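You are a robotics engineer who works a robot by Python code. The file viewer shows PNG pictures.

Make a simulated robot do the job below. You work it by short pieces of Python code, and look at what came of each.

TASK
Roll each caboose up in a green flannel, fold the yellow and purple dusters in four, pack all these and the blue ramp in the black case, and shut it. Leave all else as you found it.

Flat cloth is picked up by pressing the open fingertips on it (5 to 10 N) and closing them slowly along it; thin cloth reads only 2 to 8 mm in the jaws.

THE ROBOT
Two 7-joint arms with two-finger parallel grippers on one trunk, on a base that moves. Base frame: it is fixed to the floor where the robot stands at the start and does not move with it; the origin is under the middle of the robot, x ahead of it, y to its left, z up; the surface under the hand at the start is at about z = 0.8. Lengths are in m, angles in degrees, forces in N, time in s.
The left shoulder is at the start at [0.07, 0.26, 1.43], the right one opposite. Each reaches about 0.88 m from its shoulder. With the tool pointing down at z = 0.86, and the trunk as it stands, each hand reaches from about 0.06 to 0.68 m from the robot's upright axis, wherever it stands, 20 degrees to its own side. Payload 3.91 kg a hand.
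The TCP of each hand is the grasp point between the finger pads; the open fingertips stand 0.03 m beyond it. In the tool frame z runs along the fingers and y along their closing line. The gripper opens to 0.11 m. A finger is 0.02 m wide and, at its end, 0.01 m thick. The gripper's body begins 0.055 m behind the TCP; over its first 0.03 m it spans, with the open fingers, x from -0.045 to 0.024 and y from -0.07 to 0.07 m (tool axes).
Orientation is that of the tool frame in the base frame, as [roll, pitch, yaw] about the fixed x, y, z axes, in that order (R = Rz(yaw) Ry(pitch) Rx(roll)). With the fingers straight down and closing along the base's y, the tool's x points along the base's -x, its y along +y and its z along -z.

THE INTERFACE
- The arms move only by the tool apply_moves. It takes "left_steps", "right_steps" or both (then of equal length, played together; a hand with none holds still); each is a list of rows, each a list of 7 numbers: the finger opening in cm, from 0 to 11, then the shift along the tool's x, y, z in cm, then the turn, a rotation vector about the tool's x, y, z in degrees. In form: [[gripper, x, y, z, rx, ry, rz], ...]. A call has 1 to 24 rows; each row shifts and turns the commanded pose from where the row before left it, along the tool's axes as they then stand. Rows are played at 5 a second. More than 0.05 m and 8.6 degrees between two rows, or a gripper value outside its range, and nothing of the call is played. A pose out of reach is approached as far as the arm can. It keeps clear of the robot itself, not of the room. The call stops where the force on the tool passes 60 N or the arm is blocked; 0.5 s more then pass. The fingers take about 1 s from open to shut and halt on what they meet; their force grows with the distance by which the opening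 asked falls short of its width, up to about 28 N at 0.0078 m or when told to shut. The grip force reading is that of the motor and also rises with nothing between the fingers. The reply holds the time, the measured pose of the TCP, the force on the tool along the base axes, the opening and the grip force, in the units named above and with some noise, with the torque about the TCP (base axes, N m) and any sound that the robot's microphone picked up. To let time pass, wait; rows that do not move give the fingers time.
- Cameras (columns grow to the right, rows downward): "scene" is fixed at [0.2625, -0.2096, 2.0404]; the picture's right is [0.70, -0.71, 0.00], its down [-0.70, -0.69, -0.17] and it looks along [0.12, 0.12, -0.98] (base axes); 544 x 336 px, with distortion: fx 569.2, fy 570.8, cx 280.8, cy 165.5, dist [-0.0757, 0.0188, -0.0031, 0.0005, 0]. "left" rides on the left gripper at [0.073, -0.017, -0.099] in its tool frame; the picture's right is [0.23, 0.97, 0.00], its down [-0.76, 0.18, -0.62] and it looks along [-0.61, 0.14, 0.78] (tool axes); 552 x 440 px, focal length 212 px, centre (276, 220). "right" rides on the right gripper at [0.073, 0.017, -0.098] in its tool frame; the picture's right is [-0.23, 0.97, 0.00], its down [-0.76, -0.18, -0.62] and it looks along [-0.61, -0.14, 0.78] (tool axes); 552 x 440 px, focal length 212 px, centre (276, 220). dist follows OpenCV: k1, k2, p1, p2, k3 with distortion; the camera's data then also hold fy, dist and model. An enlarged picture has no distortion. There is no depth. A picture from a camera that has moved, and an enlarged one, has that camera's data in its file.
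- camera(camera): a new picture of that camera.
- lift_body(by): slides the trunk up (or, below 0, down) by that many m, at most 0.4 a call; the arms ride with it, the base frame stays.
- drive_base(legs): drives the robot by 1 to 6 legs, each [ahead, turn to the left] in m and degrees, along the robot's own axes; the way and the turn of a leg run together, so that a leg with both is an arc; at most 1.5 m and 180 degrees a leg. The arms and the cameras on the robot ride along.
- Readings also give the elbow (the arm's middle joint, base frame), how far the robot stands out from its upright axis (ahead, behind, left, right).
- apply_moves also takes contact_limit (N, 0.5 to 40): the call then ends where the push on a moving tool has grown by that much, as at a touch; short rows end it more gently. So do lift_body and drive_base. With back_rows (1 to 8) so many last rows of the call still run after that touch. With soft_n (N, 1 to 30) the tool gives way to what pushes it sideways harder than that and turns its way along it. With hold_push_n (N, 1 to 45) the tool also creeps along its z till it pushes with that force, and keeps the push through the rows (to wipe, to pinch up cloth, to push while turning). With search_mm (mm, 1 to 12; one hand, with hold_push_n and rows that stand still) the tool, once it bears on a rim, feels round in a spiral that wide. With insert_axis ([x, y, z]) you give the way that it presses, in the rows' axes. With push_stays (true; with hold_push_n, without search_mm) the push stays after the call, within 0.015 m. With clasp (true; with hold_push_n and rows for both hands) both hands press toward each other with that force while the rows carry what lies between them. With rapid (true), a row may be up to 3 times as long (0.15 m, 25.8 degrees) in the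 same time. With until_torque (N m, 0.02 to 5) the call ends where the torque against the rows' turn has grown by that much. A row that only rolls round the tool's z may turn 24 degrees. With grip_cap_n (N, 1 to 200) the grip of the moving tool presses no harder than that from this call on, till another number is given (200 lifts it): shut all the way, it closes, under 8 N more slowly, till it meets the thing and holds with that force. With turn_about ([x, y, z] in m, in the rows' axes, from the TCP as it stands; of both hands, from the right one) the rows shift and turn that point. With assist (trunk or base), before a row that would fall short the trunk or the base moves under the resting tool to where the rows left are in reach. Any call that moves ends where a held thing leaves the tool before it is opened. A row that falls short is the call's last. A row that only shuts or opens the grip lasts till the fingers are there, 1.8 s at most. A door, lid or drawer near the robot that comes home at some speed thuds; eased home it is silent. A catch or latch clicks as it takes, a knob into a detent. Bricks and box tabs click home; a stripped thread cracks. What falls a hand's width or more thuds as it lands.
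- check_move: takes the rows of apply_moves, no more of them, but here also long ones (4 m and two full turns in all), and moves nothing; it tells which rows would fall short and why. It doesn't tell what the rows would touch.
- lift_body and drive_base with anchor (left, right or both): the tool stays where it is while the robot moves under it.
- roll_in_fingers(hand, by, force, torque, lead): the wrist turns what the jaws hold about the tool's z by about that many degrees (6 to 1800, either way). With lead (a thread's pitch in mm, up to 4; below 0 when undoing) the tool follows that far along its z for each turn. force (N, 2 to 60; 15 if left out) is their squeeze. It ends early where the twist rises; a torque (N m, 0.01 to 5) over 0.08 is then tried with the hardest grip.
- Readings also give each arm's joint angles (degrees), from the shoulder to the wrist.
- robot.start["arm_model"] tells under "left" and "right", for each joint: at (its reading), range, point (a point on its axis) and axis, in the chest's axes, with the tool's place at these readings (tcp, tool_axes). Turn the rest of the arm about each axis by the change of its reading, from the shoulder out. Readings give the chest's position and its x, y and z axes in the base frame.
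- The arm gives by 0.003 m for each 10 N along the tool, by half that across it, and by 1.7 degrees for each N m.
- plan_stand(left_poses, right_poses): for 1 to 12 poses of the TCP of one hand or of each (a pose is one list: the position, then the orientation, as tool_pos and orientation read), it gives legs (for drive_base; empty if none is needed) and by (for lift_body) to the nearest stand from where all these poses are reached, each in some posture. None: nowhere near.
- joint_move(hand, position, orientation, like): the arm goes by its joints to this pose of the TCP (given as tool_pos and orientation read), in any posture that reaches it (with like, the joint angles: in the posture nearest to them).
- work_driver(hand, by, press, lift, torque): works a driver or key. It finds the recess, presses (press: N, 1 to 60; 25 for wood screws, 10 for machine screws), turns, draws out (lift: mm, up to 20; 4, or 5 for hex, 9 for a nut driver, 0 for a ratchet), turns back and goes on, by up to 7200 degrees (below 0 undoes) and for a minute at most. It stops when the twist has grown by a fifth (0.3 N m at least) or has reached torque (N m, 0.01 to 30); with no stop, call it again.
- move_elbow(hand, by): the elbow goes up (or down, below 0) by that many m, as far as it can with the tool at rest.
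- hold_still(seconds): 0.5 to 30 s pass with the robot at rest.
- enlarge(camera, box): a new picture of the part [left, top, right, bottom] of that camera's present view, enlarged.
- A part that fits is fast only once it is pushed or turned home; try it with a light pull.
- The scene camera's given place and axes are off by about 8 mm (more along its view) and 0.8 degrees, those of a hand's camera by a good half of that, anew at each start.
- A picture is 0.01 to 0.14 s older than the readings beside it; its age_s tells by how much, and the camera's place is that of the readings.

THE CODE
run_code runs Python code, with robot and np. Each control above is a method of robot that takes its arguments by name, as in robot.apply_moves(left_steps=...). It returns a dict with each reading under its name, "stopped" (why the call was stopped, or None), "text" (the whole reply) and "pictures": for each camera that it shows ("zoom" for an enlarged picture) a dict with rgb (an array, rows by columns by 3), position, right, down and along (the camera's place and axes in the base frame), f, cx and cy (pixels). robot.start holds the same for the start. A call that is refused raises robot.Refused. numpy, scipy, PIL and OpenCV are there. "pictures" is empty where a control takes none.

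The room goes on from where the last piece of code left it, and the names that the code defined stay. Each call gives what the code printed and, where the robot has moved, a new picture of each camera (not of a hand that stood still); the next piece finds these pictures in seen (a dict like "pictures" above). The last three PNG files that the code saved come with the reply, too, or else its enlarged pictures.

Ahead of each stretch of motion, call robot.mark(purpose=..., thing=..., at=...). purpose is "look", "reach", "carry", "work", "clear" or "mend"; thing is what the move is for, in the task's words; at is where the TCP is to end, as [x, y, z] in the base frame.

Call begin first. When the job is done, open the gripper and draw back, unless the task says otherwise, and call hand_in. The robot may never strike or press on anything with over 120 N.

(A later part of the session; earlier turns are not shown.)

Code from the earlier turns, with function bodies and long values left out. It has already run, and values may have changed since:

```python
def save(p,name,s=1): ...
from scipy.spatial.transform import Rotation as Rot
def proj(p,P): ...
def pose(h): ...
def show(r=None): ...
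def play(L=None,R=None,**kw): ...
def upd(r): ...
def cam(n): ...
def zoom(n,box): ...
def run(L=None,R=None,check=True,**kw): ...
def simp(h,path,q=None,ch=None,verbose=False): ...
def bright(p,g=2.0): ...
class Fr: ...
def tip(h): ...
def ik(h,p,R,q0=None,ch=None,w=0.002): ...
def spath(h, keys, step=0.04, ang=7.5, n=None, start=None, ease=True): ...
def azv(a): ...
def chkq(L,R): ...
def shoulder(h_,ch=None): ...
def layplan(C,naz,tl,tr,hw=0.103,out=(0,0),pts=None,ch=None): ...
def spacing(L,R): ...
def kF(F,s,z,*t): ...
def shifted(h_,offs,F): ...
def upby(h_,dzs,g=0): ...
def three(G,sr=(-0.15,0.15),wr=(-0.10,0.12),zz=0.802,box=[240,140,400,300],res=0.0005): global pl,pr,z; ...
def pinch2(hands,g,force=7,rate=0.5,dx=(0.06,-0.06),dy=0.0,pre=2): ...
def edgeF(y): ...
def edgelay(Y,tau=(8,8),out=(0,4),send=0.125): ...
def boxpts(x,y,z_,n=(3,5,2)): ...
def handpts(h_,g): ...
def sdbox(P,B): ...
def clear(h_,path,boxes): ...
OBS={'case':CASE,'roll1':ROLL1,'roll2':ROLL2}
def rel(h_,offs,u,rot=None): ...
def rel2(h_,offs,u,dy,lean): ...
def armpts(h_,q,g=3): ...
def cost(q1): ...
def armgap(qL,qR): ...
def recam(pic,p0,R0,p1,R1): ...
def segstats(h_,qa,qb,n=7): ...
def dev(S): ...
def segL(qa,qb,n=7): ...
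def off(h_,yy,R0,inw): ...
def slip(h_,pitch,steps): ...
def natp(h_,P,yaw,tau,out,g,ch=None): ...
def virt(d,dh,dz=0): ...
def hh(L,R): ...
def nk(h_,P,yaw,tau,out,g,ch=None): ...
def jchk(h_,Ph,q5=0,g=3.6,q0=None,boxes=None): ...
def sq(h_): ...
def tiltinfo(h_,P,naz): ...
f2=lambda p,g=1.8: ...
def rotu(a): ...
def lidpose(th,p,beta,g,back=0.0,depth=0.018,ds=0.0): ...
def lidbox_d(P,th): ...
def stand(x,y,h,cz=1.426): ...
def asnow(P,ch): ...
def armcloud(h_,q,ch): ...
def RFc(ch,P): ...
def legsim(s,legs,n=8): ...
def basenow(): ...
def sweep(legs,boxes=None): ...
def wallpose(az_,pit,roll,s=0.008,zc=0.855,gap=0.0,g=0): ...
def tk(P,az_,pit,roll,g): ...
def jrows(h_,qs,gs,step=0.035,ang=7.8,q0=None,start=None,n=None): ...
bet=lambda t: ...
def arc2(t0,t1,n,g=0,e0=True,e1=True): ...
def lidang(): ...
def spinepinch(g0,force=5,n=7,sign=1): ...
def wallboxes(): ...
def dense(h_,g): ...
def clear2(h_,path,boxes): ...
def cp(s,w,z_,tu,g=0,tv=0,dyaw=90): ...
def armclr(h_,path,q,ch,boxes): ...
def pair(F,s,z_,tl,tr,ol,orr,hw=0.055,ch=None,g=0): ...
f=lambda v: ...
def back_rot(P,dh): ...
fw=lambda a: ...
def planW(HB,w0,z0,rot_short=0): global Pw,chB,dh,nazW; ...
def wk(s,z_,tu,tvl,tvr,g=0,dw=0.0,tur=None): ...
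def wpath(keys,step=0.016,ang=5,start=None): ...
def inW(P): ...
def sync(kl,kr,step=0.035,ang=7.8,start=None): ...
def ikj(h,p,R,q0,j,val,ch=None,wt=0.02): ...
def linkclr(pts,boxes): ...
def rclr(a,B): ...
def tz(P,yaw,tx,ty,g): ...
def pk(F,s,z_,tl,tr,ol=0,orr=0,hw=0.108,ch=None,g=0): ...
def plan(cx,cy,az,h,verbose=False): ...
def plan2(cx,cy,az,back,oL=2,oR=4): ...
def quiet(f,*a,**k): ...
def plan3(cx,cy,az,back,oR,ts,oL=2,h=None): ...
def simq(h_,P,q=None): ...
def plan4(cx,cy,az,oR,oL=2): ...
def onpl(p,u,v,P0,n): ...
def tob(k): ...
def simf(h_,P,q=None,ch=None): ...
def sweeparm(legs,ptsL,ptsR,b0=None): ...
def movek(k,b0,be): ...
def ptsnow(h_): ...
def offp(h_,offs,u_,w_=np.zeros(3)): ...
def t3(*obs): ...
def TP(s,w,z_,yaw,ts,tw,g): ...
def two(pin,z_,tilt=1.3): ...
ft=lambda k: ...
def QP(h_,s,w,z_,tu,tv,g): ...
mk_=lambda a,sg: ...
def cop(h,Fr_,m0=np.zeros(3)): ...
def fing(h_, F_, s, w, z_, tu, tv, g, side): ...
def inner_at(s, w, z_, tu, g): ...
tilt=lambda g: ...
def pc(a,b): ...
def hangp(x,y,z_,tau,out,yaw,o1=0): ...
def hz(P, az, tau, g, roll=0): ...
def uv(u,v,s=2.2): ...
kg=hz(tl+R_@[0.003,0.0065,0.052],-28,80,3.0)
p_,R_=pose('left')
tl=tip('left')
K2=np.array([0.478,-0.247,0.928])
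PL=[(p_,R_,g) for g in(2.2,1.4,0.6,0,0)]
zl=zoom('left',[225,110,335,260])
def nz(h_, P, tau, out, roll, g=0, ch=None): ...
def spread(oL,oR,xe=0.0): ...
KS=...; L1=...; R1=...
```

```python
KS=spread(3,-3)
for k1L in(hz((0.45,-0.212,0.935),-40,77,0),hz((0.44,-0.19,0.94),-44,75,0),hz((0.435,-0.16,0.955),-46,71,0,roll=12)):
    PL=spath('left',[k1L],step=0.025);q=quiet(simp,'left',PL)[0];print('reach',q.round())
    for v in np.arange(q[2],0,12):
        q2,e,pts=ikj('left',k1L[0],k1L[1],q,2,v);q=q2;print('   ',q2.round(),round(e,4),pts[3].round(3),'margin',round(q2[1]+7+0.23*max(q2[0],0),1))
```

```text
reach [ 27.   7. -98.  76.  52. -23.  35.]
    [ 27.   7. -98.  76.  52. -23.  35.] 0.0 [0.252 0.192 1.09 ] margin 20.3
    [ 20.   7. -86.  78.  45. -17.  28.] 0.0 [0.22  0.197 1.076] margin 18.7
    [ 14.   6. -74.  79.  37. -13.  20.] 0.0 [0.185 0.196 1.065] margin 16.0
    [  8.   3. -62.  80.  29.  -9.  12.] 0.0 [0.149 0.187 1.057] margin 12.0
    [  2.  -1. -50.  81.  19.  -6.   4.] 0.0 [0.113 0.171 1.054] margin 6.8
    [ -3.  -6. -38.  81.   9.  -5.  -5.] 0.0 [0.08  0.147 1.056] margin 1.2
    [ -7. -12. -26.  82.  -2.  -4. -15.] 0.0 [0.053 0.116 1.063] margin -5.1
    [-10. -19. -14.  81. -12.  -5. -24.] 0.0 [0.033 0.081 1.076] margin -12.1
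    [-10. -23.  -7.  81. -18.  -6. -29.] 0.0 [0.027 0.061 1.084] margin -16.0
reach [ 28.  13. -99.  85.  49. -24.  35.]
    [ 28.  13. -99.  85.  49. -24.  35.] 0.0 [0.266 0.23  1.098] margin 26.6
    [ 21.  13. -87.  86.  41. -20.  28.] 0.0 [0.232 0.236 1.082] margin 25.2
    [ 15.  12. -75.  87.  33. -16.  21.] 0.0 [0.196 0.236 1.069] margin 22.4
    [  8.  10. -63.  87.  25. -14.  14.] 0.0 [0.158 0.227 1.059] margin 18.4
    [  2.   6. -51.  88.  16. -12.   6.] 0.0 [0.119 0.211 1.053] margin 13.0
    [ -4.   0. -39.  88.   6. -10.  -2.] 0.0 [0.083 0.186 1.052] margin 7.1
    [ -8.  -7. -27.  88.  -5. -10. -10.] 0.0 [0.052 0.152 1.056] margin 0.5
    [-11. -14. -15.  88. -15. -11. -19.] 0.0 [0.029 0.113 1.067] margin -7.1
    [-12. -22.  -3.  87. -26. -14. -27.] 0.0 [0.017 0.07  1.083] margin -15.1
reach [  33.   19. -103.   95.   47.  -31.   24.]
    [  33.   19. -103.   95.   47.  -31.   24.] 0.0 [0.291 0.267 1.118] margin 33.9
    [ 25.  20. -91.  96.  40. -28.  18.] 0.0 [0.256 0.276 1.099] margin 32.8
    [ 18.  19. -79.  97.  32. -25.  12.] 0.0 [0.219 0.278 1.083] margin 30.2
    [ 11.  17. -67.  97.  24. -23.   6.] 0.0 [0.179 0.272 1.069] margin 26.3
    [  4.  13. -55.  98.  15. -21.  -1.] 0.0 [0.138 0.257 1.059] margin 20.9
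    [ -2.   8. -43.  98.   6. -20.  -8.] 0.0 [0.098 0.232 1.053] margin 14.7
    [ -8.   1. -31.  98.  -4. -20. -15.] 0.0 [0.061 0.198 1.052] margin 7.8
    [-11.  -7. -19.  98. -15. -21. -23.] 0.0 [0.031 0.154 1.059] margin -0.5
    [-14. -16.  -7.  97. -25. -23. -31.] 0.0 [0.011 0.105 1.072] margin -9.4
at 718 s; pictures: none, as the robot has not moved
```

```python
k1=(hz((0.44,-0.19,0.942),-44,75,0),nz('right',(0.486,-0.25,1.152),76,-4,103))
L1,R1=wpath([k1],step=0.026,ang=7);simf('left',L1);simf('right',R1);print(hh(L1,R1).min())
robot.mark(purpose='work',thing='yellow duster',at=[0.515,-0.05,1.085])
r=run(L1,R1)
r=upd(robot.move_elbow(hand='left',by=-(r['left_elbow'][2]-1.052)));show(r)
pl=cam('left');z=zoom('scene',[275,120,415,260]);pr=cam('right')
save(np.hstack([np.rot90(bright(pl,1.4),2),bright(pr,1.6)]),'a.png',1.5);save(bright(z,1.3),'b.png',1.5)
```

```text
left 5 err 0.0 j2 margin 8.5 near sing None j4 85.0 j5 49.0 55.0 j6 -25.0 -21.0 wall 0.596 {'lid': 0.051, 'rail': 0.358} end [ 28.  13. -99.  85.  49. -25.  35.] [0.27 0.23 1.1 ]
right 5 err 0.0 j2 margin 10.8 near sing None j4 128.0 j5 -13.0 -9.0 j6 -49.0 -45.0 wall 0.139 {'lid': 0.495, 'rail': 0.291} end [ -2.   4. -14. 128.  -9. -49. -94.] [ 0.01 -0.33  1.05]
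0.104
left 5 rows; err 0.0 elbow [0.23 0.12 1.09] [0.27 0.23 1.1 ] j5pt y -0.08 j5 49.0 55.0 j6 -25.0 end q [ 28.  13. -99.  85.  49. -25.  35.]
right 5 rows; err 0.0 elbow [ 0.01 -0.33  1.05] [ 0.02 -0.33  1.05] j5pt y -0.31 j5 -13.0 -9.0 j6 -49.0 end q [ -2.   4. -14. 128.  -9. -49. -94.]
check: every row is in reach
  !! stops so far: 1
left [0.4188, -0.1697, 0.9505] [179.4, 74.8, 135.3] F [0.3, 0.6, 0.7] w 0.0019 gf 27.9 el [0.268, 0.231, 1.099] q [28.5, 13.4, -99.4, 85.3, 48.5, -24.9, 34.5]
right [0.4573, -0.2552, 1.1586] [-104.3, -11.7, -77.4] F [-0.2, -0.1, 0.3] w 0.0026 gf 27.9 el [0.008, -0.327, 1.052] q [-2.2, 3.7, -14.5, 128.3, -8.5, -48.8, -94.0]
t 719.6 base [-0.0266, -0.0397, -9.9] chest [-0.0282, -0.0397, 1.4312] out [0.55, 0.28, 0.39, 0.34]
  !! stops so far: 1
left [0.4191, -0.17, 0.9502] [179.3, 74.9, 135.3] F [0.7, 0.2, 0.3] w 0.0019 gf 28.2 el [0.144, 0.223, 1.056] q [5.9, 8.4, -59.0, 88.3, 21.6, -13.5, 11.1]
right [0.4568, -0.2549, 1.1591] [-104.2, -11.6, -77.4] F [0.0, 0.0, 0.3] w 0.0026 gf 28.2 el [0.008, -0.327, 1.052] q [-2.1, 3.6, -14.5, 128.4, -8.5, -48.9, -93.9]
t 721.1 base [-0.0266, -0.0398, -9.9] chest [-0.0289, -0.0398, 1.4306] out [0.55, 0.28, 0.36, 0.34]
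at 722 s; pictures: scene, right, left, a.png, b.png
```

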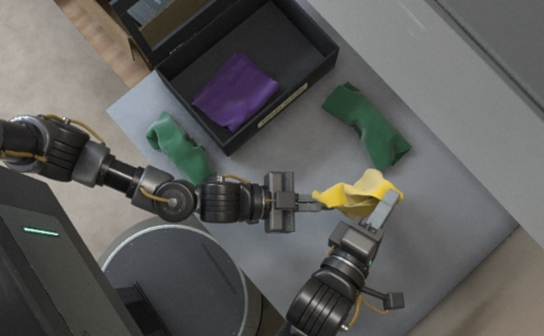

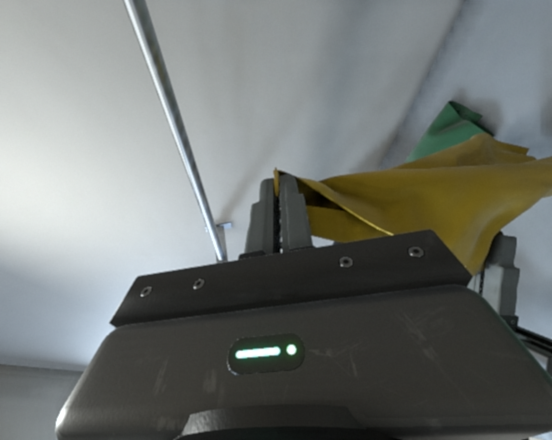

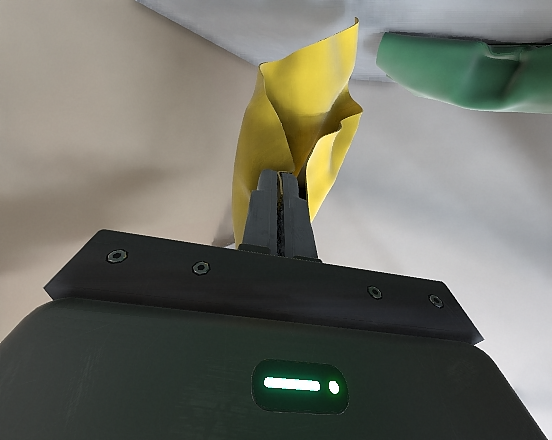

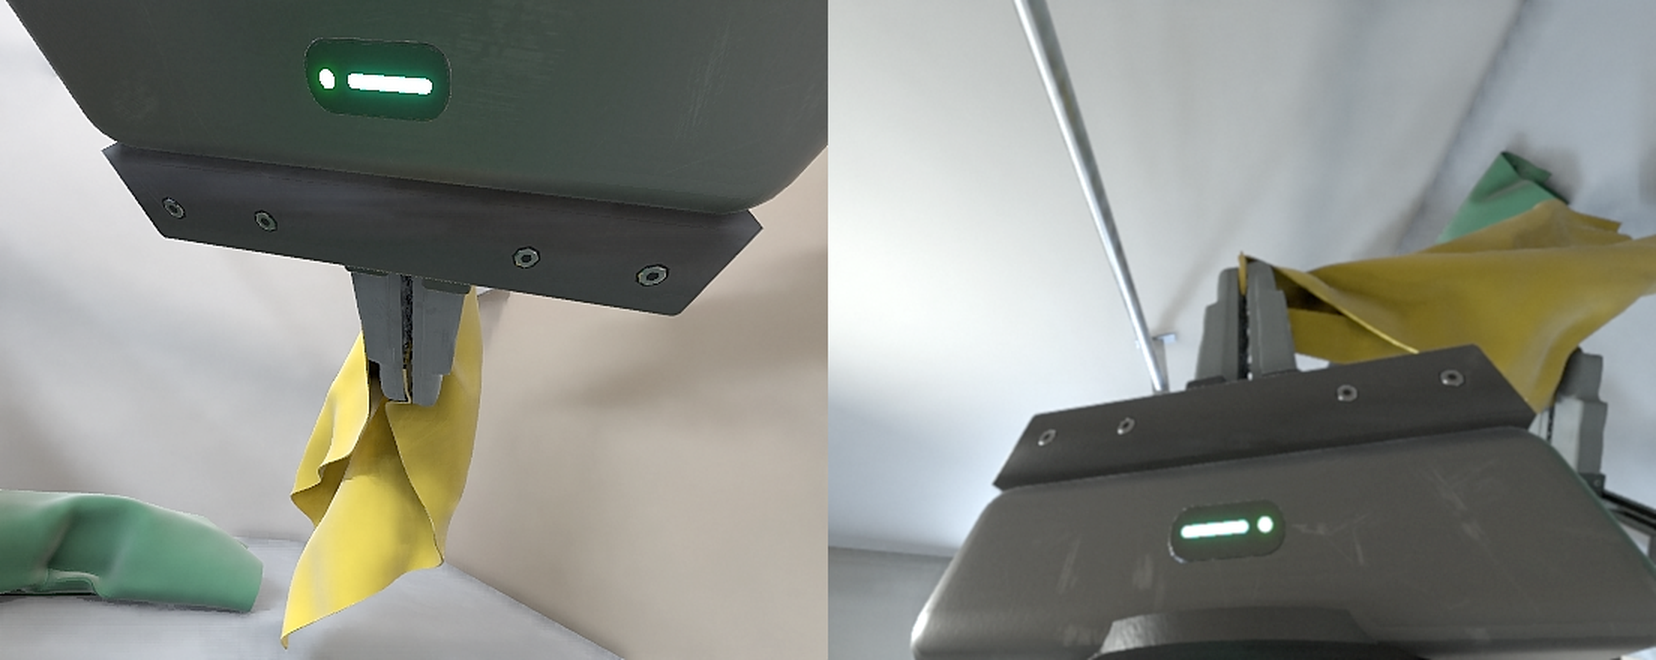

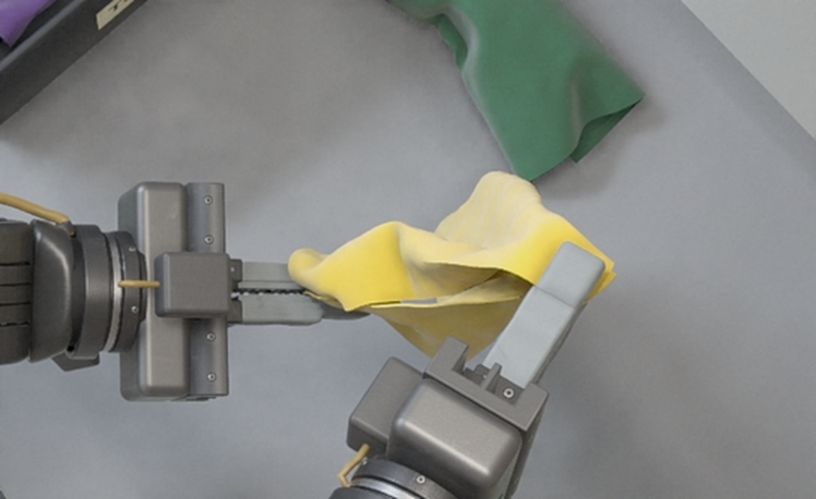

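```python
z=zoom('scene',[300,165,390,225]);save(bright(z,1.2),'a.png',2)
zl=zoom('left',[225,90,345,260]);save(np.ascontiguousarray(np.rot90(bright(zl,1.4),2)),'b.png',1.8)
zr=zoom('right',[270,100,552,290]);save(bright(zr,2.0),'c.png',2)
```

```text
at 722 s; pictures: a.png, b.png, c.png
```

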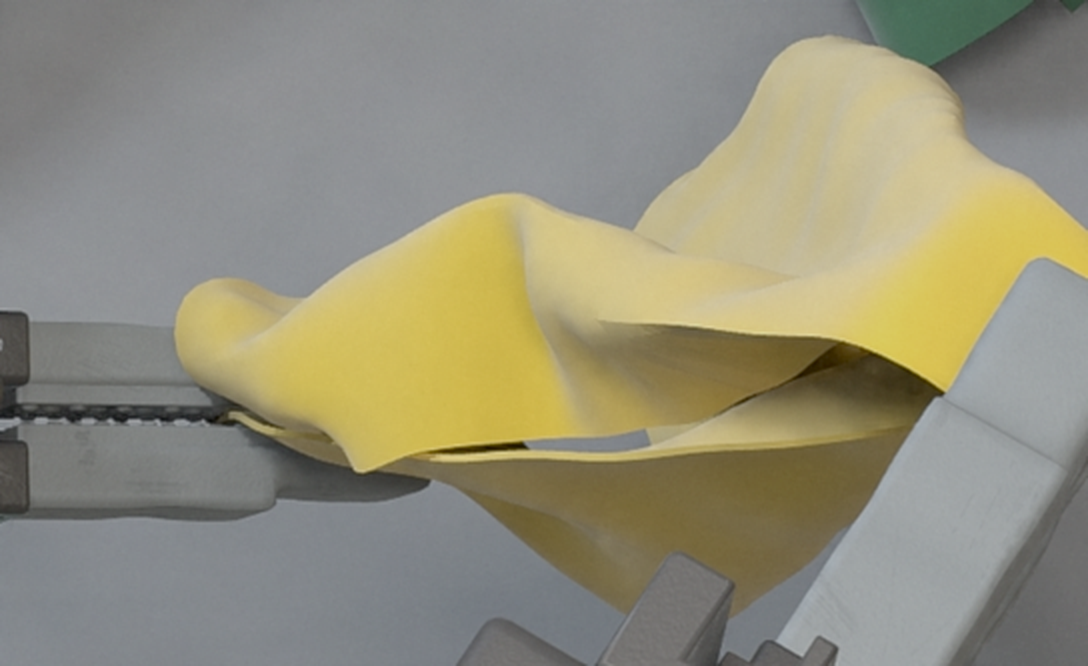

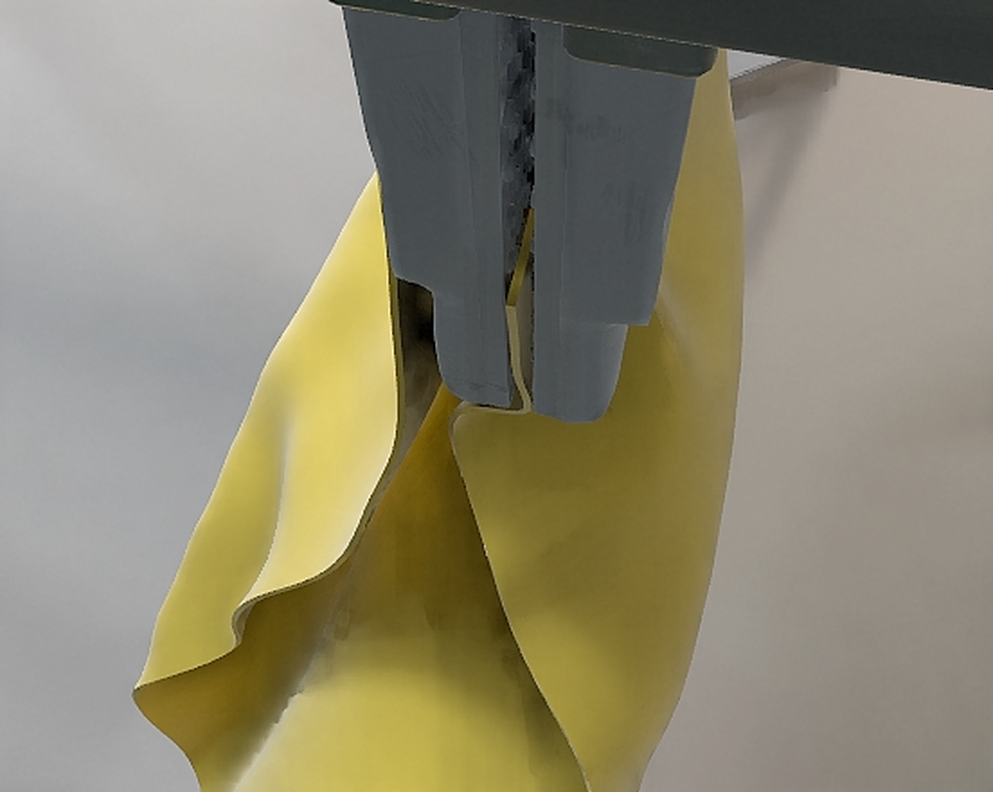

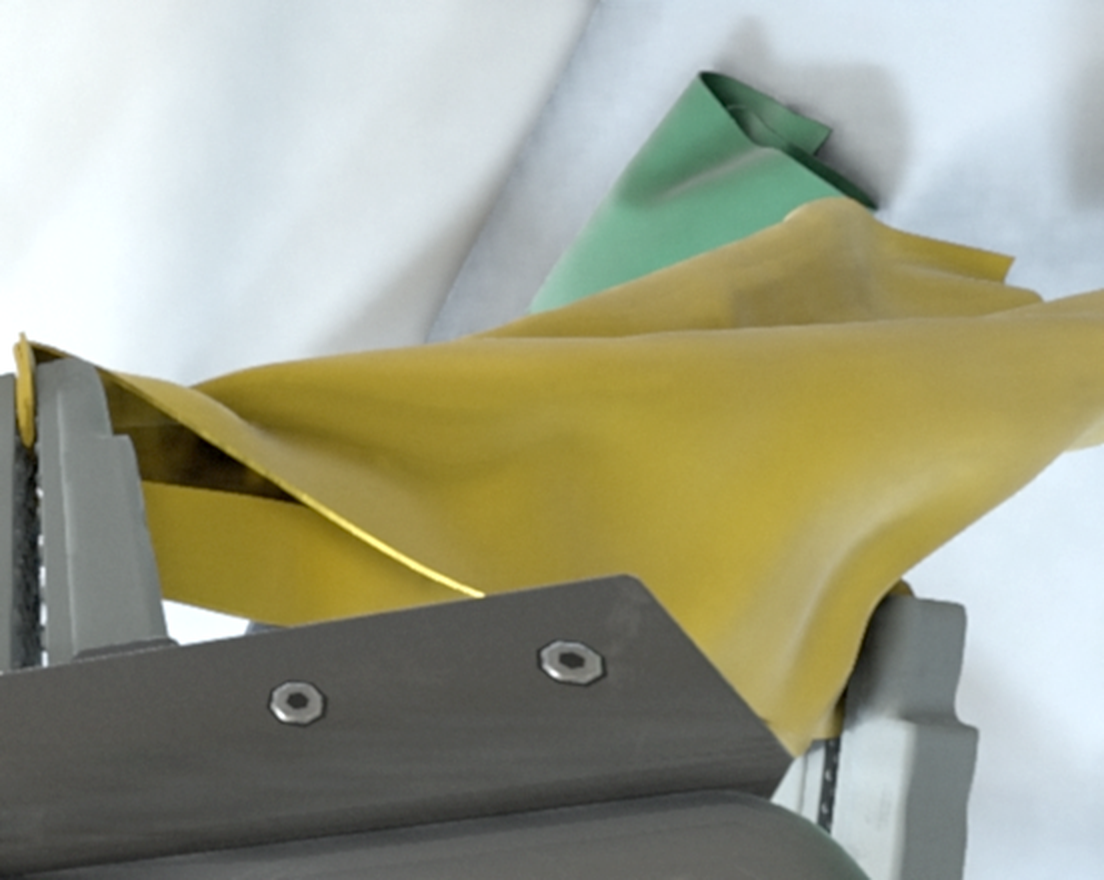

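```python
def spread(oL,oR,xe=0.0):
    return [(nz('left',(0.452,-0.122,0.972),56,oL,-8),nz('right',(0.478,-0.283,1.126),71,oR,130)),
      (nz('left',(0.50+xe/2,-0.068,1.03),55,oL,-45),nz('right',(0.467+xe/2,-0.287,1.092),65,oR,158)),
      (nz('left',(0.54+xe,-0.06,1.07),60,oL,-85),nz('right',(0.46+xe,-0.281,1.07),61,oR,172))]
for oL,oR in((3,-3),(0,-2),(-4,-1),(-8,-2)):
    KS=spread(oL,oR);L1,R1=wpath(KS,step=0.03,ang=7.8);print(oL,oR);simf('left',L1);simf('right',R1)
print(chkq(L1,R1),hh(L1,R1).min())
print([round(float(np.linalg.norm(a[0]+0.03*a[1][:,2]-b[0]-0.03*b[1][:,2])),3) for a,b in zip(L1,R1)]);clear('left',L1,OBS)
```

```text
3 -3
left 14 err 0.0 j2 margin 18.3 near sing None j4 116.0 j5 20.0 31.0 j6 -64.0 -19.0 wall 0.709 {'lid': 0.015, 'rail': 0.227} end [ 32.  28. -73. 116.  31. -64. -54.] [0.3  0.32 1.14]
right 14 err 0.0 j2 margin 11.8 near sing None j4 128.0 j5 -9.0 -4.0 j6 -58.0 -50.0 wall 0.098 {'lid': 0.509, 'rail': 0.299} end [  -4.   11.  -18.  126.   -4.  -58. -158.] [-0.01 -0.37  1.06]
0 -2
left 14 err 0.0 j2 margin 18.5 near sing None j4 117.0 j5 13.0 21.0 j6 -63.0 -19.0 wall 0.711 {'lid': 0.017, 'rail': 0.222} end [ 32.  30. -70. 116.  20. -62. -45.] [0.3  0.33 1.15]
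right 14 err 0.0 j2 margin 11.4 near sing None j4 129.0 j5 -9.0 -1.0 j6 -58.0 -50.0 wall 0.11 {'lid': 0.509, 'rail': 0.299} end [  -4.    9.  -18.  126.   -1.  -58. -162.] [-0.01 -0.36  1.05]
-4 -1
left 14 err 0.0 j2 margin 18.9 near sing None j4 117.0 j5 2.0 20.0 j6 -59.0 -19.0 wall 0.713 {'lid': 0.016, 'rail': 0.217} end [ 32.  32. -67. 116.   9. -58. -36.] [0.3  0.35 1.15]
right 14 err 0.0 j2 margin 9.9 near sing None j4 129.0 j5 -8.0 2.0 j6 -58.0 -50.0 wall 0.123 {'lid': 0.508, 'rail': 0.299} end [  -5.    7.  -18.  126.    2.  -58. -166.] [-0.01 -0.35  1.05]
-8 -2
left 14 err 0.0 j2 margin 19.3 near sing None j4 116.0 j5 -7.0 20.0 j6 -55.0 -19.0 wall 0.714 {'lid': 0.013, 'rail': 0.211} end [ 32.  34. -64. 116.   1. -54. -30.] [0.3  0.36 1.16]
right 14 err 0.0 j2 margin 11.4 near sing None j4 129.0 j5 -9.0 -1.0 j6 -58.0 -50.0 wall 0.11 {'lid': 0.509, 'rail': 0.299} end [  -4.    9.  -18.  126.   -1.  -58. -162.] [-0.01 -0.36  1.05]
every row is in reach 0.111
[0.221, 0.222, 0.224, 0.224, 0.224, 0.224, 0.227, 0.23, 0.23, 0.231, 0.233, 0.234, 0.235, 0.235]
left {'case': (0.062, 4), 'roll1': (0.162, 1), 'roll2': (0.103, 2), 'wall': 0.301, 'minz': 0.8924}
at 722 s; pictures: scene
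```

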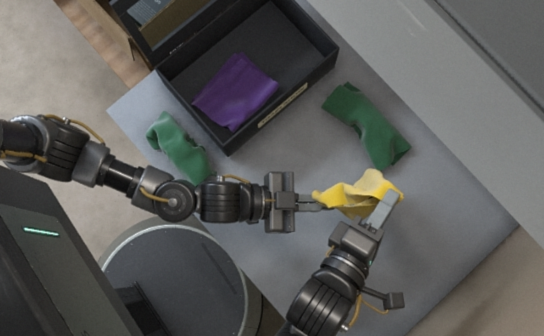

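```python
KS=spread(3,-2);La,Ra=wpath(KS[:1],step=0.03,ang=7.8);q,_=simf('left',La)
q0=q
for v in np.arange(q[2],-10,8):
    q,e,pts=ikj('left',KS[0][0][0],KS[0][0][1],q,2,v);print('   ',q.round(),pts[3].round(4),'margin',round(q[1]+7+0.23*max(q[0],0),1))
    if -45<v<-20:
        Lb,Rb=wpath(KS[1:],step=0.03,ang=7.8,start=KS[0]);simf('left',Lb,q=q)
```

```text
left 5 err 0.0 j2 margin 18.0 near sing None j4 108.0 j5 20.0 21.0 j6 -49.0 -19.0 wall 0.707 {'lid': 0.144, 'rail': 0.306} end [  8.  15. -56. 108.  20. -49.   3.] [0.17 0.26 1.07]
    [  8.  15. -56. 108.  20. -49.   3.] [0.1683 0.2636 1.065 ] margin 23.9
    [  3.  11. -48. 108.  16. -49.  -2.] [0.1364 0.2449 1.0567] margin 18.7
    [ -1.   6. -40. 108.  12. -48.  -8.] [0.1045 0.2206 1.0519] margin 12.9
left 11 err 0.0 j2 margin 14.3 near sing None j4 117.0 j5 12.0 27.0 j6 -63.0 -50.0 wall 0.702 {'lid': 0.064, 'rail': 0.227} end [ 21.  22. -57. 116.  27. -62. -66.] [0.25 0.29 1.1 ]
    [ -5.   0. -32. 108.   7. -47. -15.] [0.0741 0.1903 1.0515] margin 7.1
left 11 err 0.0 j2 margin 8.4 near sing None j4 117.0 j5 7.0 24.0 j6 -62.0 -50.0 wall 0.671 {'lid': 0.091, 'rail': 0.227} end [ 16.  18. -49. 116.  24. -61. -72.] [0.22 0.27 1.08]
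    [ -9.  -7. -24. 108.   2. -47. -22.] [0.0469 0.1546 1.0563] margin 0.5
left 11 err 0.0 j2 margin 1.7 near sing None j4 117.0 j5 2.0 21.0 j6 -61.0 -49.0 wall 0.634 {'lid': 0.121, 'rail': 0.227} end [ 11.  12. -41. 116.  21. -60. -79.] [0.19 0.25 1.07]
    [-12. -14. -16. 108.  -4. -47. -29.] [0.0249 0.1146 1.0668] margin -6.8
at 722 s; pictures: none, as the robot has not moved
```

```python
r=run(La,Ra)
r=upd(robot.move_elbow(hand='left',by=-0.03));show(r)
z=zoom('scene',[275,120,415,260]);save(bright(z,1.2),'b.png',1.6)
```

```text
left 5 rows; err 0.0 elbow [0.15 0.23 1.06] [0.17 0.26 1.07] j5pt y 0.02 j5 20.0 21.0 j6 -49.0 end q [  8.  15. -56. 108.  20. -49.   3.]
right 5 rows; err 0.0 elbow [-0.   -0.33  1.05] [ 0.01 -0.33  1.05] j5pt y -0.31 j5 -8.0 -3.0 j6 -53.0 end q [  -4.    4.  -13.  128.   -3.  -53. -124.]
check: every row is in reach
  !! stops so far: 1
left [0.433, -0.1054, 0.9887] [166.0, 54.9, 124.2] F [0.2, 0.0, 0.3] w 0.0019 gf 27.9 el [0.169, 0.266, 1.065] q [8.3, 15.2, -56.0, 108.3, 19.4, -49.5, 3.9]
right [0.4505, -0.2857, 1.1351] [-114.2, -37.2, -70.3] F [-0.1, 0.4, 0.1] w 0.0026 gf 28.9 el [-0.002, -0.326, 1.051] q [-3.7, 3.6, -12.7, 128.2, -4.1, -52.6, -124.5]
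t 723.3 base [-0.0266, -0.0397, -9.9] chest [-0.0282, -0.0399, 1.4306] out [0.55, 0.28, 0.41, 0.34]
  !! left hand out of reach, approached as far as the arm can: row 1
  !! stops so far: 1
left [0.4334, -0.1058, 0.9883] [166.1, 54.9, 124.2] F [0.2, 0.0, 0.6] w 0.0019 gf 28.1 el [0.1429, 0.25, 1.058] q [4.3, 11.9, -49.4, 108.3, 16.0, -48.7, -0.8]
right [0.4508, -0.2851, 1.1355] [-114.1, -37.1, -70.3] F [-0.2, 0.5, 0.0] w 0.0026 gf 28.3 el [-0.002, -0.326, 1.051] q [-3.7, 3.7, -12.7, 128.3, -4.1, -52.7, -124.3]
t 724.4 base [-0.0266, -0.0397, -9.9] chest [-0.0278, -0.0395, 1.4303] out [0.55, 0.28, 0.39, 0.34]
at 725 s; pictures: scene, right, left, b.png
```

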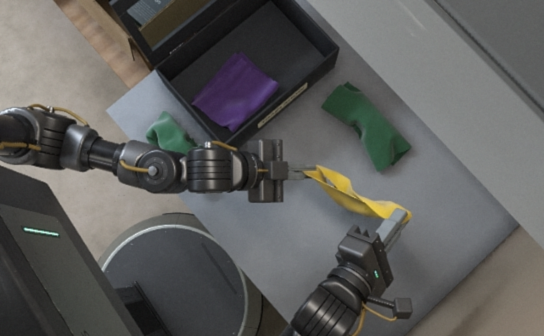

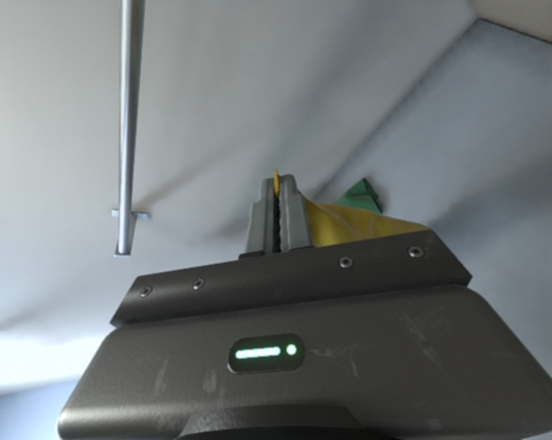

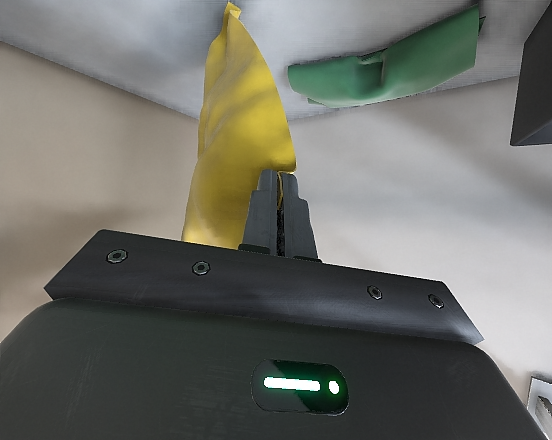

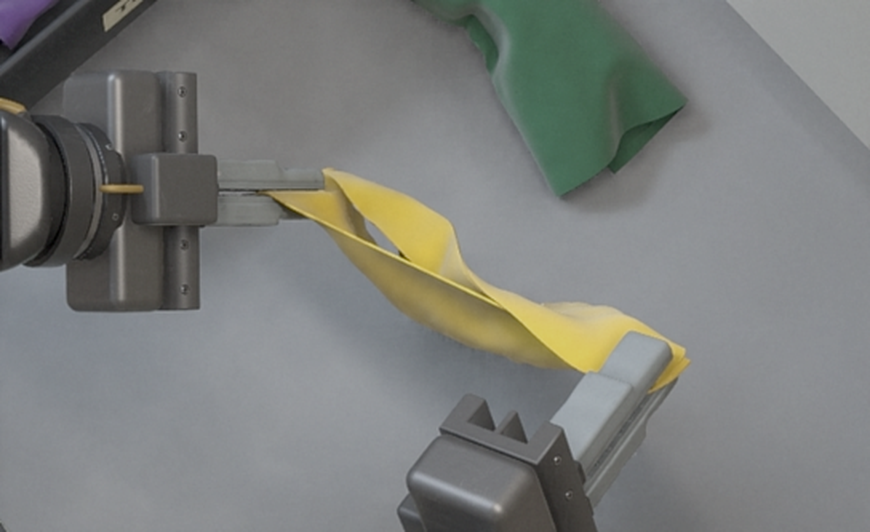

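```python
def spread(oL,oR,c,az,zz=1.06,tl=60):
    Fh=Fr(np.array([c[0],c[1],0.]),azv(az));a=Fh.P(0,0.1175,zz);b=Fh.P(0,-0.1175,zz)
    return Fh,[(nz('left',0.5*(a+tip('left'))+[0.0,0.012,0],tl-4,oL,-45),nz('right',0.5*(b+tip('right'))+[0,-0.008,0],65,oR,152)),(nz('left',a,tl,oL,-85),nz('right',b,61,oR,172))]
for oL,c,az,zz in((3,(0.50,-0.17),-20,1.06),(8,(0.48,-0.19),-20,1.06),(3,(0.48,-0.19),-20,1.06),(8,(0.48,-0.19),-20,1.05),(8,(0.47,-0.19),-12,1.055)):
    Fh,KS=spread(oL,-1,c,az,zz,64);L1,R1=wpath(KS,step=0.03,ang=7.8);print(oL,c,az,zz);simf('left',L1);simf('right',R1)
print([round(float(np.linalg.norm(a[0]+0.03*a[1][:,2]-b[0]-0.03*b[1][:,2])),3) for a,b in zip(L1,R1)])
```

```text
3 (0.5, -0.17) -20 1.06
left 11 err 0.0 j2 margin 21.1 near sing None j4 114.0 j5 17.0 33.0 j6 -55.0 -49.0 wall 0.731 {'lid': 0.064, 'rail': 0.237} end [ 21.  24. -63. 114.  33. -55. -66.] [0.25 0.31 1.1 ]
right 11 err 0.0 j2 margin 11.2 near sing None j4 128.0 j5 -4.0 1.0 j6 -56.0 -53.0 wall 0.125 {'lid': 0.511, 'rail': 0.302} end [  -6.    7.  -17.  125.    1.  -56. -166.] [-0.02 -0.34  1.05]
8 (0.48, -0.19) -20 1.06
left 11 err 0.0 j2 margin 20.7 near sing None j4 114.0 j5 19.0 47.0 j6 -54.0 -50.0 wall 0.729 {'lid': 0.078, 'rail': 0.258} end [ 19.  18. -65. 114.  47. -54. -81.] [0.23 0.27 1.09]
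right 11 err 0.0 j2 margin 11.3 near sing None j4 129.0 j5 -4.0 1.0 j6 -56.0 -53.0 wall 0.129 {'lid': 0.519, 'rail': 0.303} end [  -9.    7.  -14.  128.    1.  -56. -167.] [-0.04 -0.34  1.05]
3 (0.48, -0.19) -20 1.06
left 11 err 0.0 j2 margin 21.0 near sing None j4 115.0 j5 17.0 34.0 j6 -54.0 -49.0 wall 0.731 {'lid': 0.07, 'rail': 0.251} end [ 21.  22. -64. 115.  34. -54. -69.] [0.24 0.3  1.1 ]
right 11 err 0.0 j2 margin 11.3 near sing None j4 129.0 j5 -4.0 1.0 j6 -56.0 -53.0 wall 0.129 {'lid': 0.519, 'rail': 0.303} end [  -9.    7.  -14.  128.    1.  -56. -167.] [-0.04 -0.34  1.05]
8 (0.48, -0.19) -20 1.05
left 11 err 0.0 j2 margin 20.7 near sing None j4 113.0 j5 19.0 46.0 j6 -53.0 -49.0 wall 0.729 {'lid': 0.08, 'rail': 0.261} end [ 19.  19. -66. 113.  46. -53. -79.] [0.23 0.27 1.09]
right 11 err 0.0 j2 margin 11.3 near sing None j4 128.0 j5 -4.0 2.0 j6 -55.0 -53.0 wall 0.127 {'lid': 0.519, 'rail': 0.303} end [ -10.    7.  -15.  126.    2.  -54. -167.] [-0.04 -0.34  1.05]
8 (0.47, -0.19) -12 1.055
left 11 err 0.0 j2 margin 20.7 near sing None j4 117.0 j5 19.0 49.0 j6 -52.0 -49.0 wall 0.729 {'lid': 0.106, 'rail': 0.283} end [ 15.  18. -64. 117.  49. -52. -86.] [0.21 0.27 1.08]
right 11 err 0.0 j2 margin 11.3 near sing None j4 128.0 j5 -4.0 2.0 j6 -56.0 -53.0 wall 0.125 {'lid': 0.519, 'rail': 0.303} end [  -8.    7.  -15.  126.    2.  -55. -167.] [-0.04 -0.34  1.05]
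[0.224, 0.225, 0.227, 0.229, 0.229, 0.229, 0.23, 0.231, 0.233, 0.234, 0.235]
at 725 s; pictures: none, as the robot has not moved
```

```python
Fh=Fr(np.array([0.49,-0.18,0.]),azv(-20));a=Fh.P(0,0.1175,1.065);b=Fh.P(0,-0.1175,1.065)
KS=[(nz('left',0.5*(a+tip('left'))+[0.0,0.012,0],60,4,-45),nz('right',0.5*(b+tip('right'))+[0,-0.008,0],65,-1,146)),(nz('left',a,63,4,-85),nz('right',b,61,-1,160))]
L1,R1=wpath(KS,step=0.03,ang=7.8);simf('left',L1);simf('right',R1)
r=run(L1,R1)
pl=cam('left');z=zoom('scene',[300,110,460,290]);pr=cam('right')
save(np.hstack([np.rot90(bright(pl,1.4),1)[:440],bright(pr,1.6)]),'a.png',1.5);save(bright(z,1.2),'b.png',1.8)
```

```text
left 11 err 0.0 j2 margin 21.0 near sing None j4 115.0 j5 17.0 36.0 j6 -57.0 -50.0 wall 0.731 {'lid': 0.064, 'rail': 0.242} end [ 22.  22. -64. 115.  36. -57. -70.] [0.25 0.3  1.1 ]
right 11 err 0.0 j2 margin 11.2 near sing None j4 128.0 j5 -4.0 0.0 j6 -57.0 -53.0 wall 0.132 {'lid': 0.519, 'rail': 0.303} end [  -7.    6.  -15.  127.    0.  -57. -155.] [-0.03 -0.34  1.05]
left 11 rows; err 0.0 elbow [0.15 0.26 1.06] [0.25 0.3  1.1 ] j5pt y 0.05 j5 17.0 36.0 j6 -57.0 end q [ 22.  22. -64. 115.  36. -57. -70.]
right 11 rows; err 0.0 elbow [-0.03 -0.34  1.05] [-0.   -0.33  1.05] j5pt y -0.32 j5 -4.0 0.0 j6 -57.0 end q [  -7.    6.  -15.  127.    0.  -57. -155.]
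check: every row is in reach
  !! stops so far: 1
left [0.5064, -0.0569, 1.0789] [116.8, 2.7, 63.5] F [-0.8, -2.9, -0.4] w 0.0019 gf 27.9 el [0.248, 0.294, 1.099] q [21.3, 22.1, -63.3, 115.3, 36.5, -57.1, -70.9]
right [0.4235, -0.291, 1.0806] [-147.6, -55.1, -34.5] F [0.6, 3.4, 0.9] w 0.0029 gf 28.1 el [-0.028, -0.336, 1.052] q [-7.2, 6.0, -14.9, 127.0, 0.3, -57.4, -155.3]
t 727.9 base [-0.0267, -0.0397, -9.9] chest [-0.0283, -0.0394, 1.4303] out [0.56, 0.28, 0.45, 0.35]
at 729 s; pictures: scene, right, left, a.png, b.png
```

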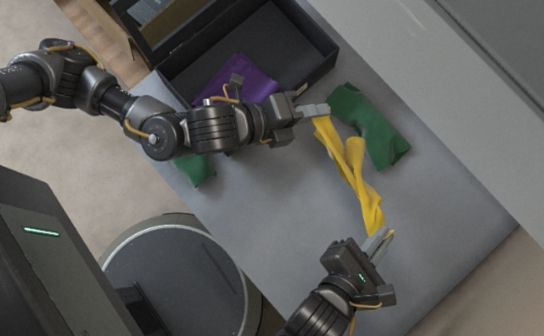

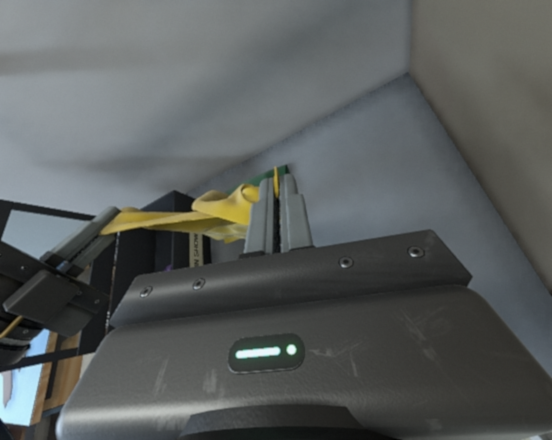

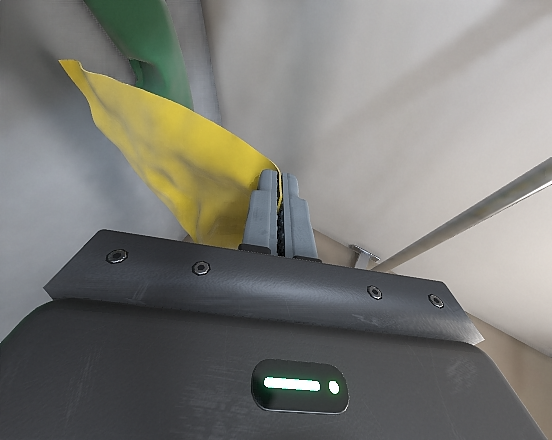

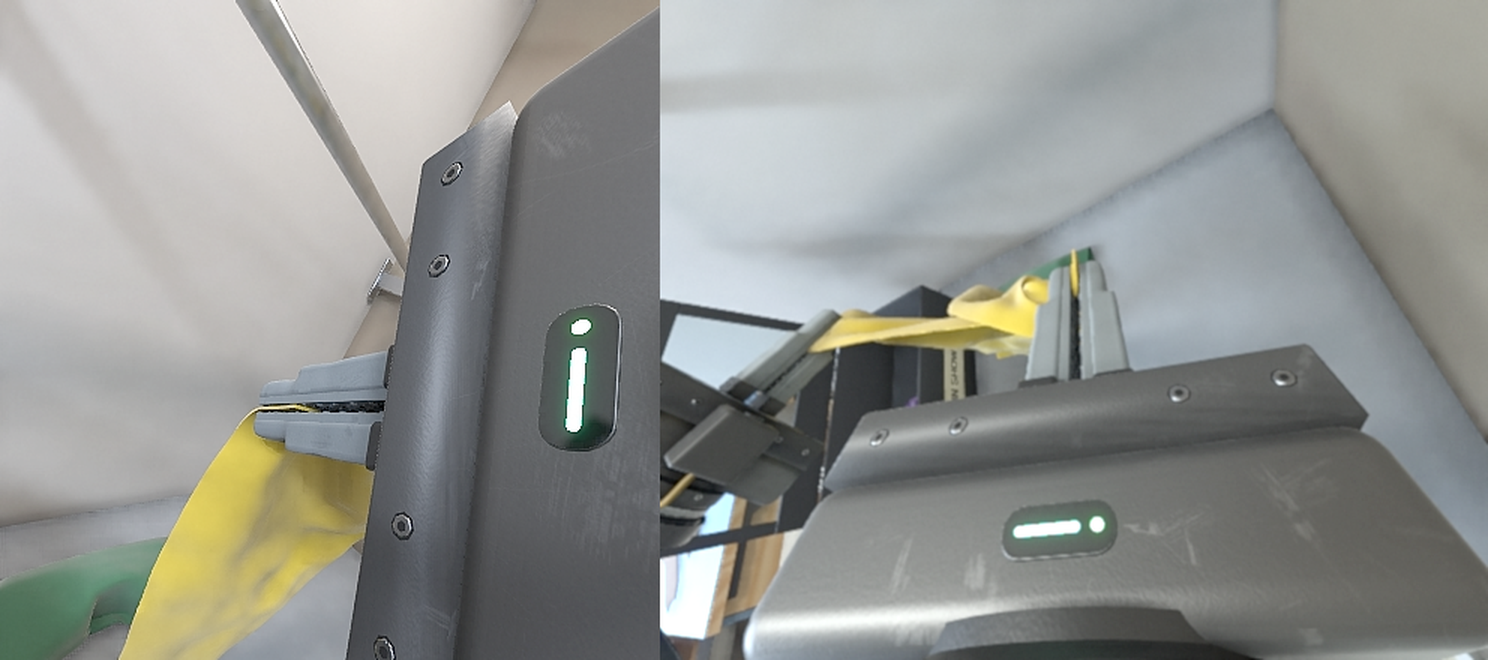

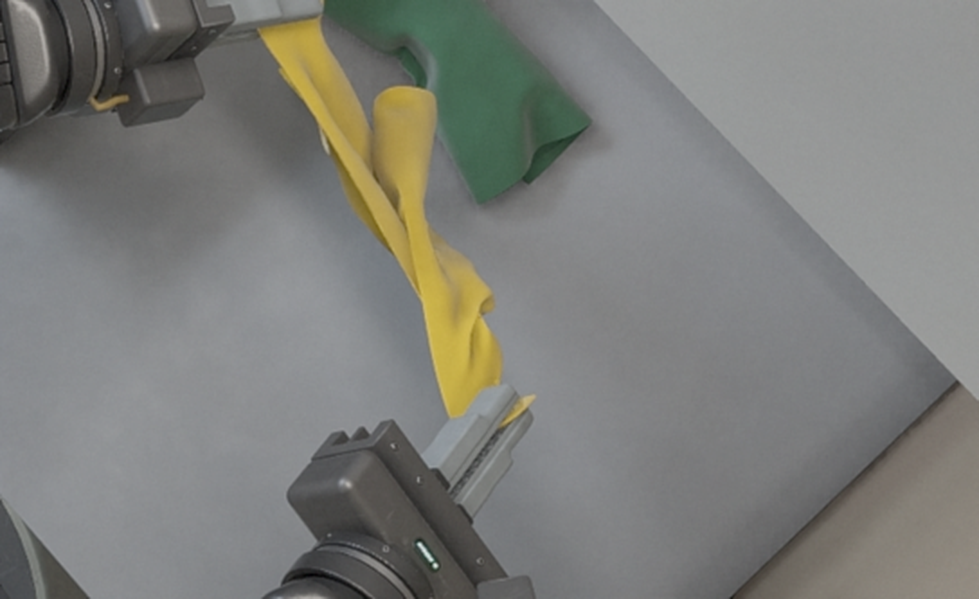

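```python
b2=Fh.P(0.005,-0.10,1.06)
PR=spath('right',[nz('right',b2,52,-1,140)],ang=7.5)
q,_=simf('right',PR)
for rl in(90,0,-90,-120,-150):
    k=nz('right',b2,52,-1,rl);qq=q.copy();qq[6]=q[6]+(140-rl);print(rl,ik('right',k[0],k[1],qq)[0].round(),hh([(*pose('left'),0)],[k]))
robot.mark(purpose='mend',thing='yellow duster',at=PR[-1][0].tolist())
r=run(R=PR)
R_=pose('right')[1];k=nz('right',b2,52,-1,120);sg=np.sign(Rot.from_matrix(R_.T@k[1]).as_rotvec()[2]);print(sg)
rows=[[0,0,0,0,0,0,sg*a] for a in[14,22,23,23,23,23,23,23,23,22,11]]
print(robot.check_move(right_steps=rows)['text'])
r=play(R=rows);show(r)
z=zoom('scene',[300,110,460,290]);save(bright(z,1.2),'b.png',1.8)
```

```text
right 5 err 0.0 j2 margin 5.9 near sing None j4 127.0 j5 -13.0 0.0 j6 -71.0 -59.0 wall 0.137 {'lid': 0.506, 'rail': 0.287} end [  -2.   -1.   -9.  125.  -13.  -71. -132.] [ 0.01 -0.3   1.05]
90 [ -2.  -1.  -9. 125. -13. -71. -82.] [0.153]
0 [ -2.  -1.  -9. 125. -13. -71.   8.] [0.136]
-90 [ -2.  -1.  -9. 125. -13. -71.  98.] [0.131]
-120 [ -2.  -1.  -9. 125. -13. -71. 128.] [0.139]
-150 [ -2.  -1.  -9. 125. -13. -71. 158.] [0.15]
right 5 rows; err 0.0 elbow [-0.02 -0.33  1.05] [ 0.01 -0.3   1.05] j5pt y -0.31 j5 -13.0 0.0 j6 -71.0 end q [  -2.   -1.   -9.  125.  -13.  -71. -132.]
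check: every row is in reach
  !! stops so far: 1
left [0.5063, -0.0567, 1.0785] [116.8, 3.0, 63.6] F [0.8, 0.5, 0.2] w 0.0019 gf 28.2 el [0.248, 0.294, 1.099] q [21.2, 22.1, -63.2, 115.4, 36.5, -57.0, -70.6]
right [0.4364, -0.2787, 1.078] [-140.6, -37.0, -49.2] F [0.0, 0.2, 0.2] w 0.0029 gf 28.0 el [0.013, -0.311, 1.051] q [-1.9, 1.0, -11.6, 125.5, -8.4, -71.4, -133.4]
t 730.7 base [-0.0267, -0.0397, -9.9] chest [-0.028, -0.0396, 1.4303] out [0.56, 0.28, 0.45, 0.32]
1.0
every row is in reach
  !! stops so far: 1
left [0.5062, -0.0573, 1.0785] [116.8, 3.0, 63.6] F [0.3, 0.3, 0.0] w 0.0019 gf 28.1 el [0.248, 0.294, 1.099] q [21.3, 22.1, -63.2, 115.4, 36.5, -57.0, -70.6]
right [0.4361, -0.2793, 1.0776] [128.1, -0.4, 94.6] F [0.1, 0.1, 0.0] w 0.0026 gf 28.1 el [0.014, -0.253, 1.055] q [-3.4, -8.4, -3.1, 125.5, -13.4, -71.6, 88.8]
t 733.6 base [-0.0266, -0.0397, -9.9] chest [-0.0282, -0.0403, 1.4302] out [0.56, 0.28, 0.45, 0.32]
at 734 s; pictures: scene, right, b.png
```

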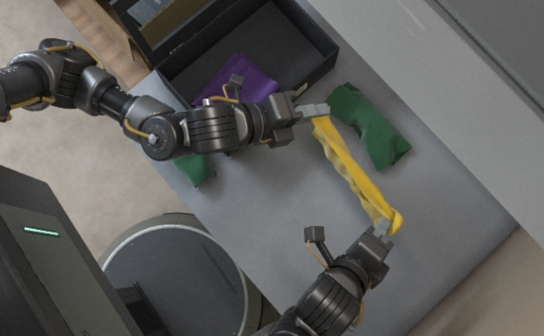

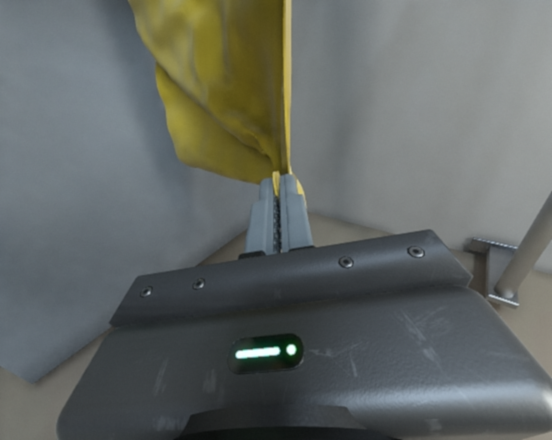

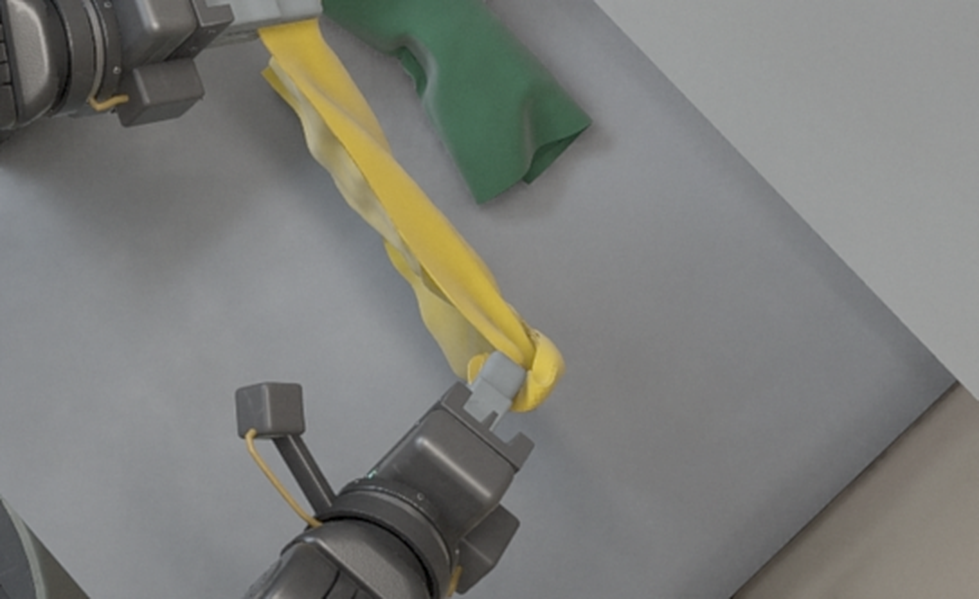

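```python
z=zoom('scene',[355,190,420,250]);save(bright(z,1.2),'a.png',1.8)
pr=cam('right');save(np.ascontiguousarray(np.rot90(bright(pr,2.0),1)),'b.png',1.6)
pl=cam('left');save(np.ascontiguousarray(np.rot90(bright(pl,1.4),1)),'c.png',1.6)
```

```text
at 735 s; pictures: a.png, b.png, c.png
```

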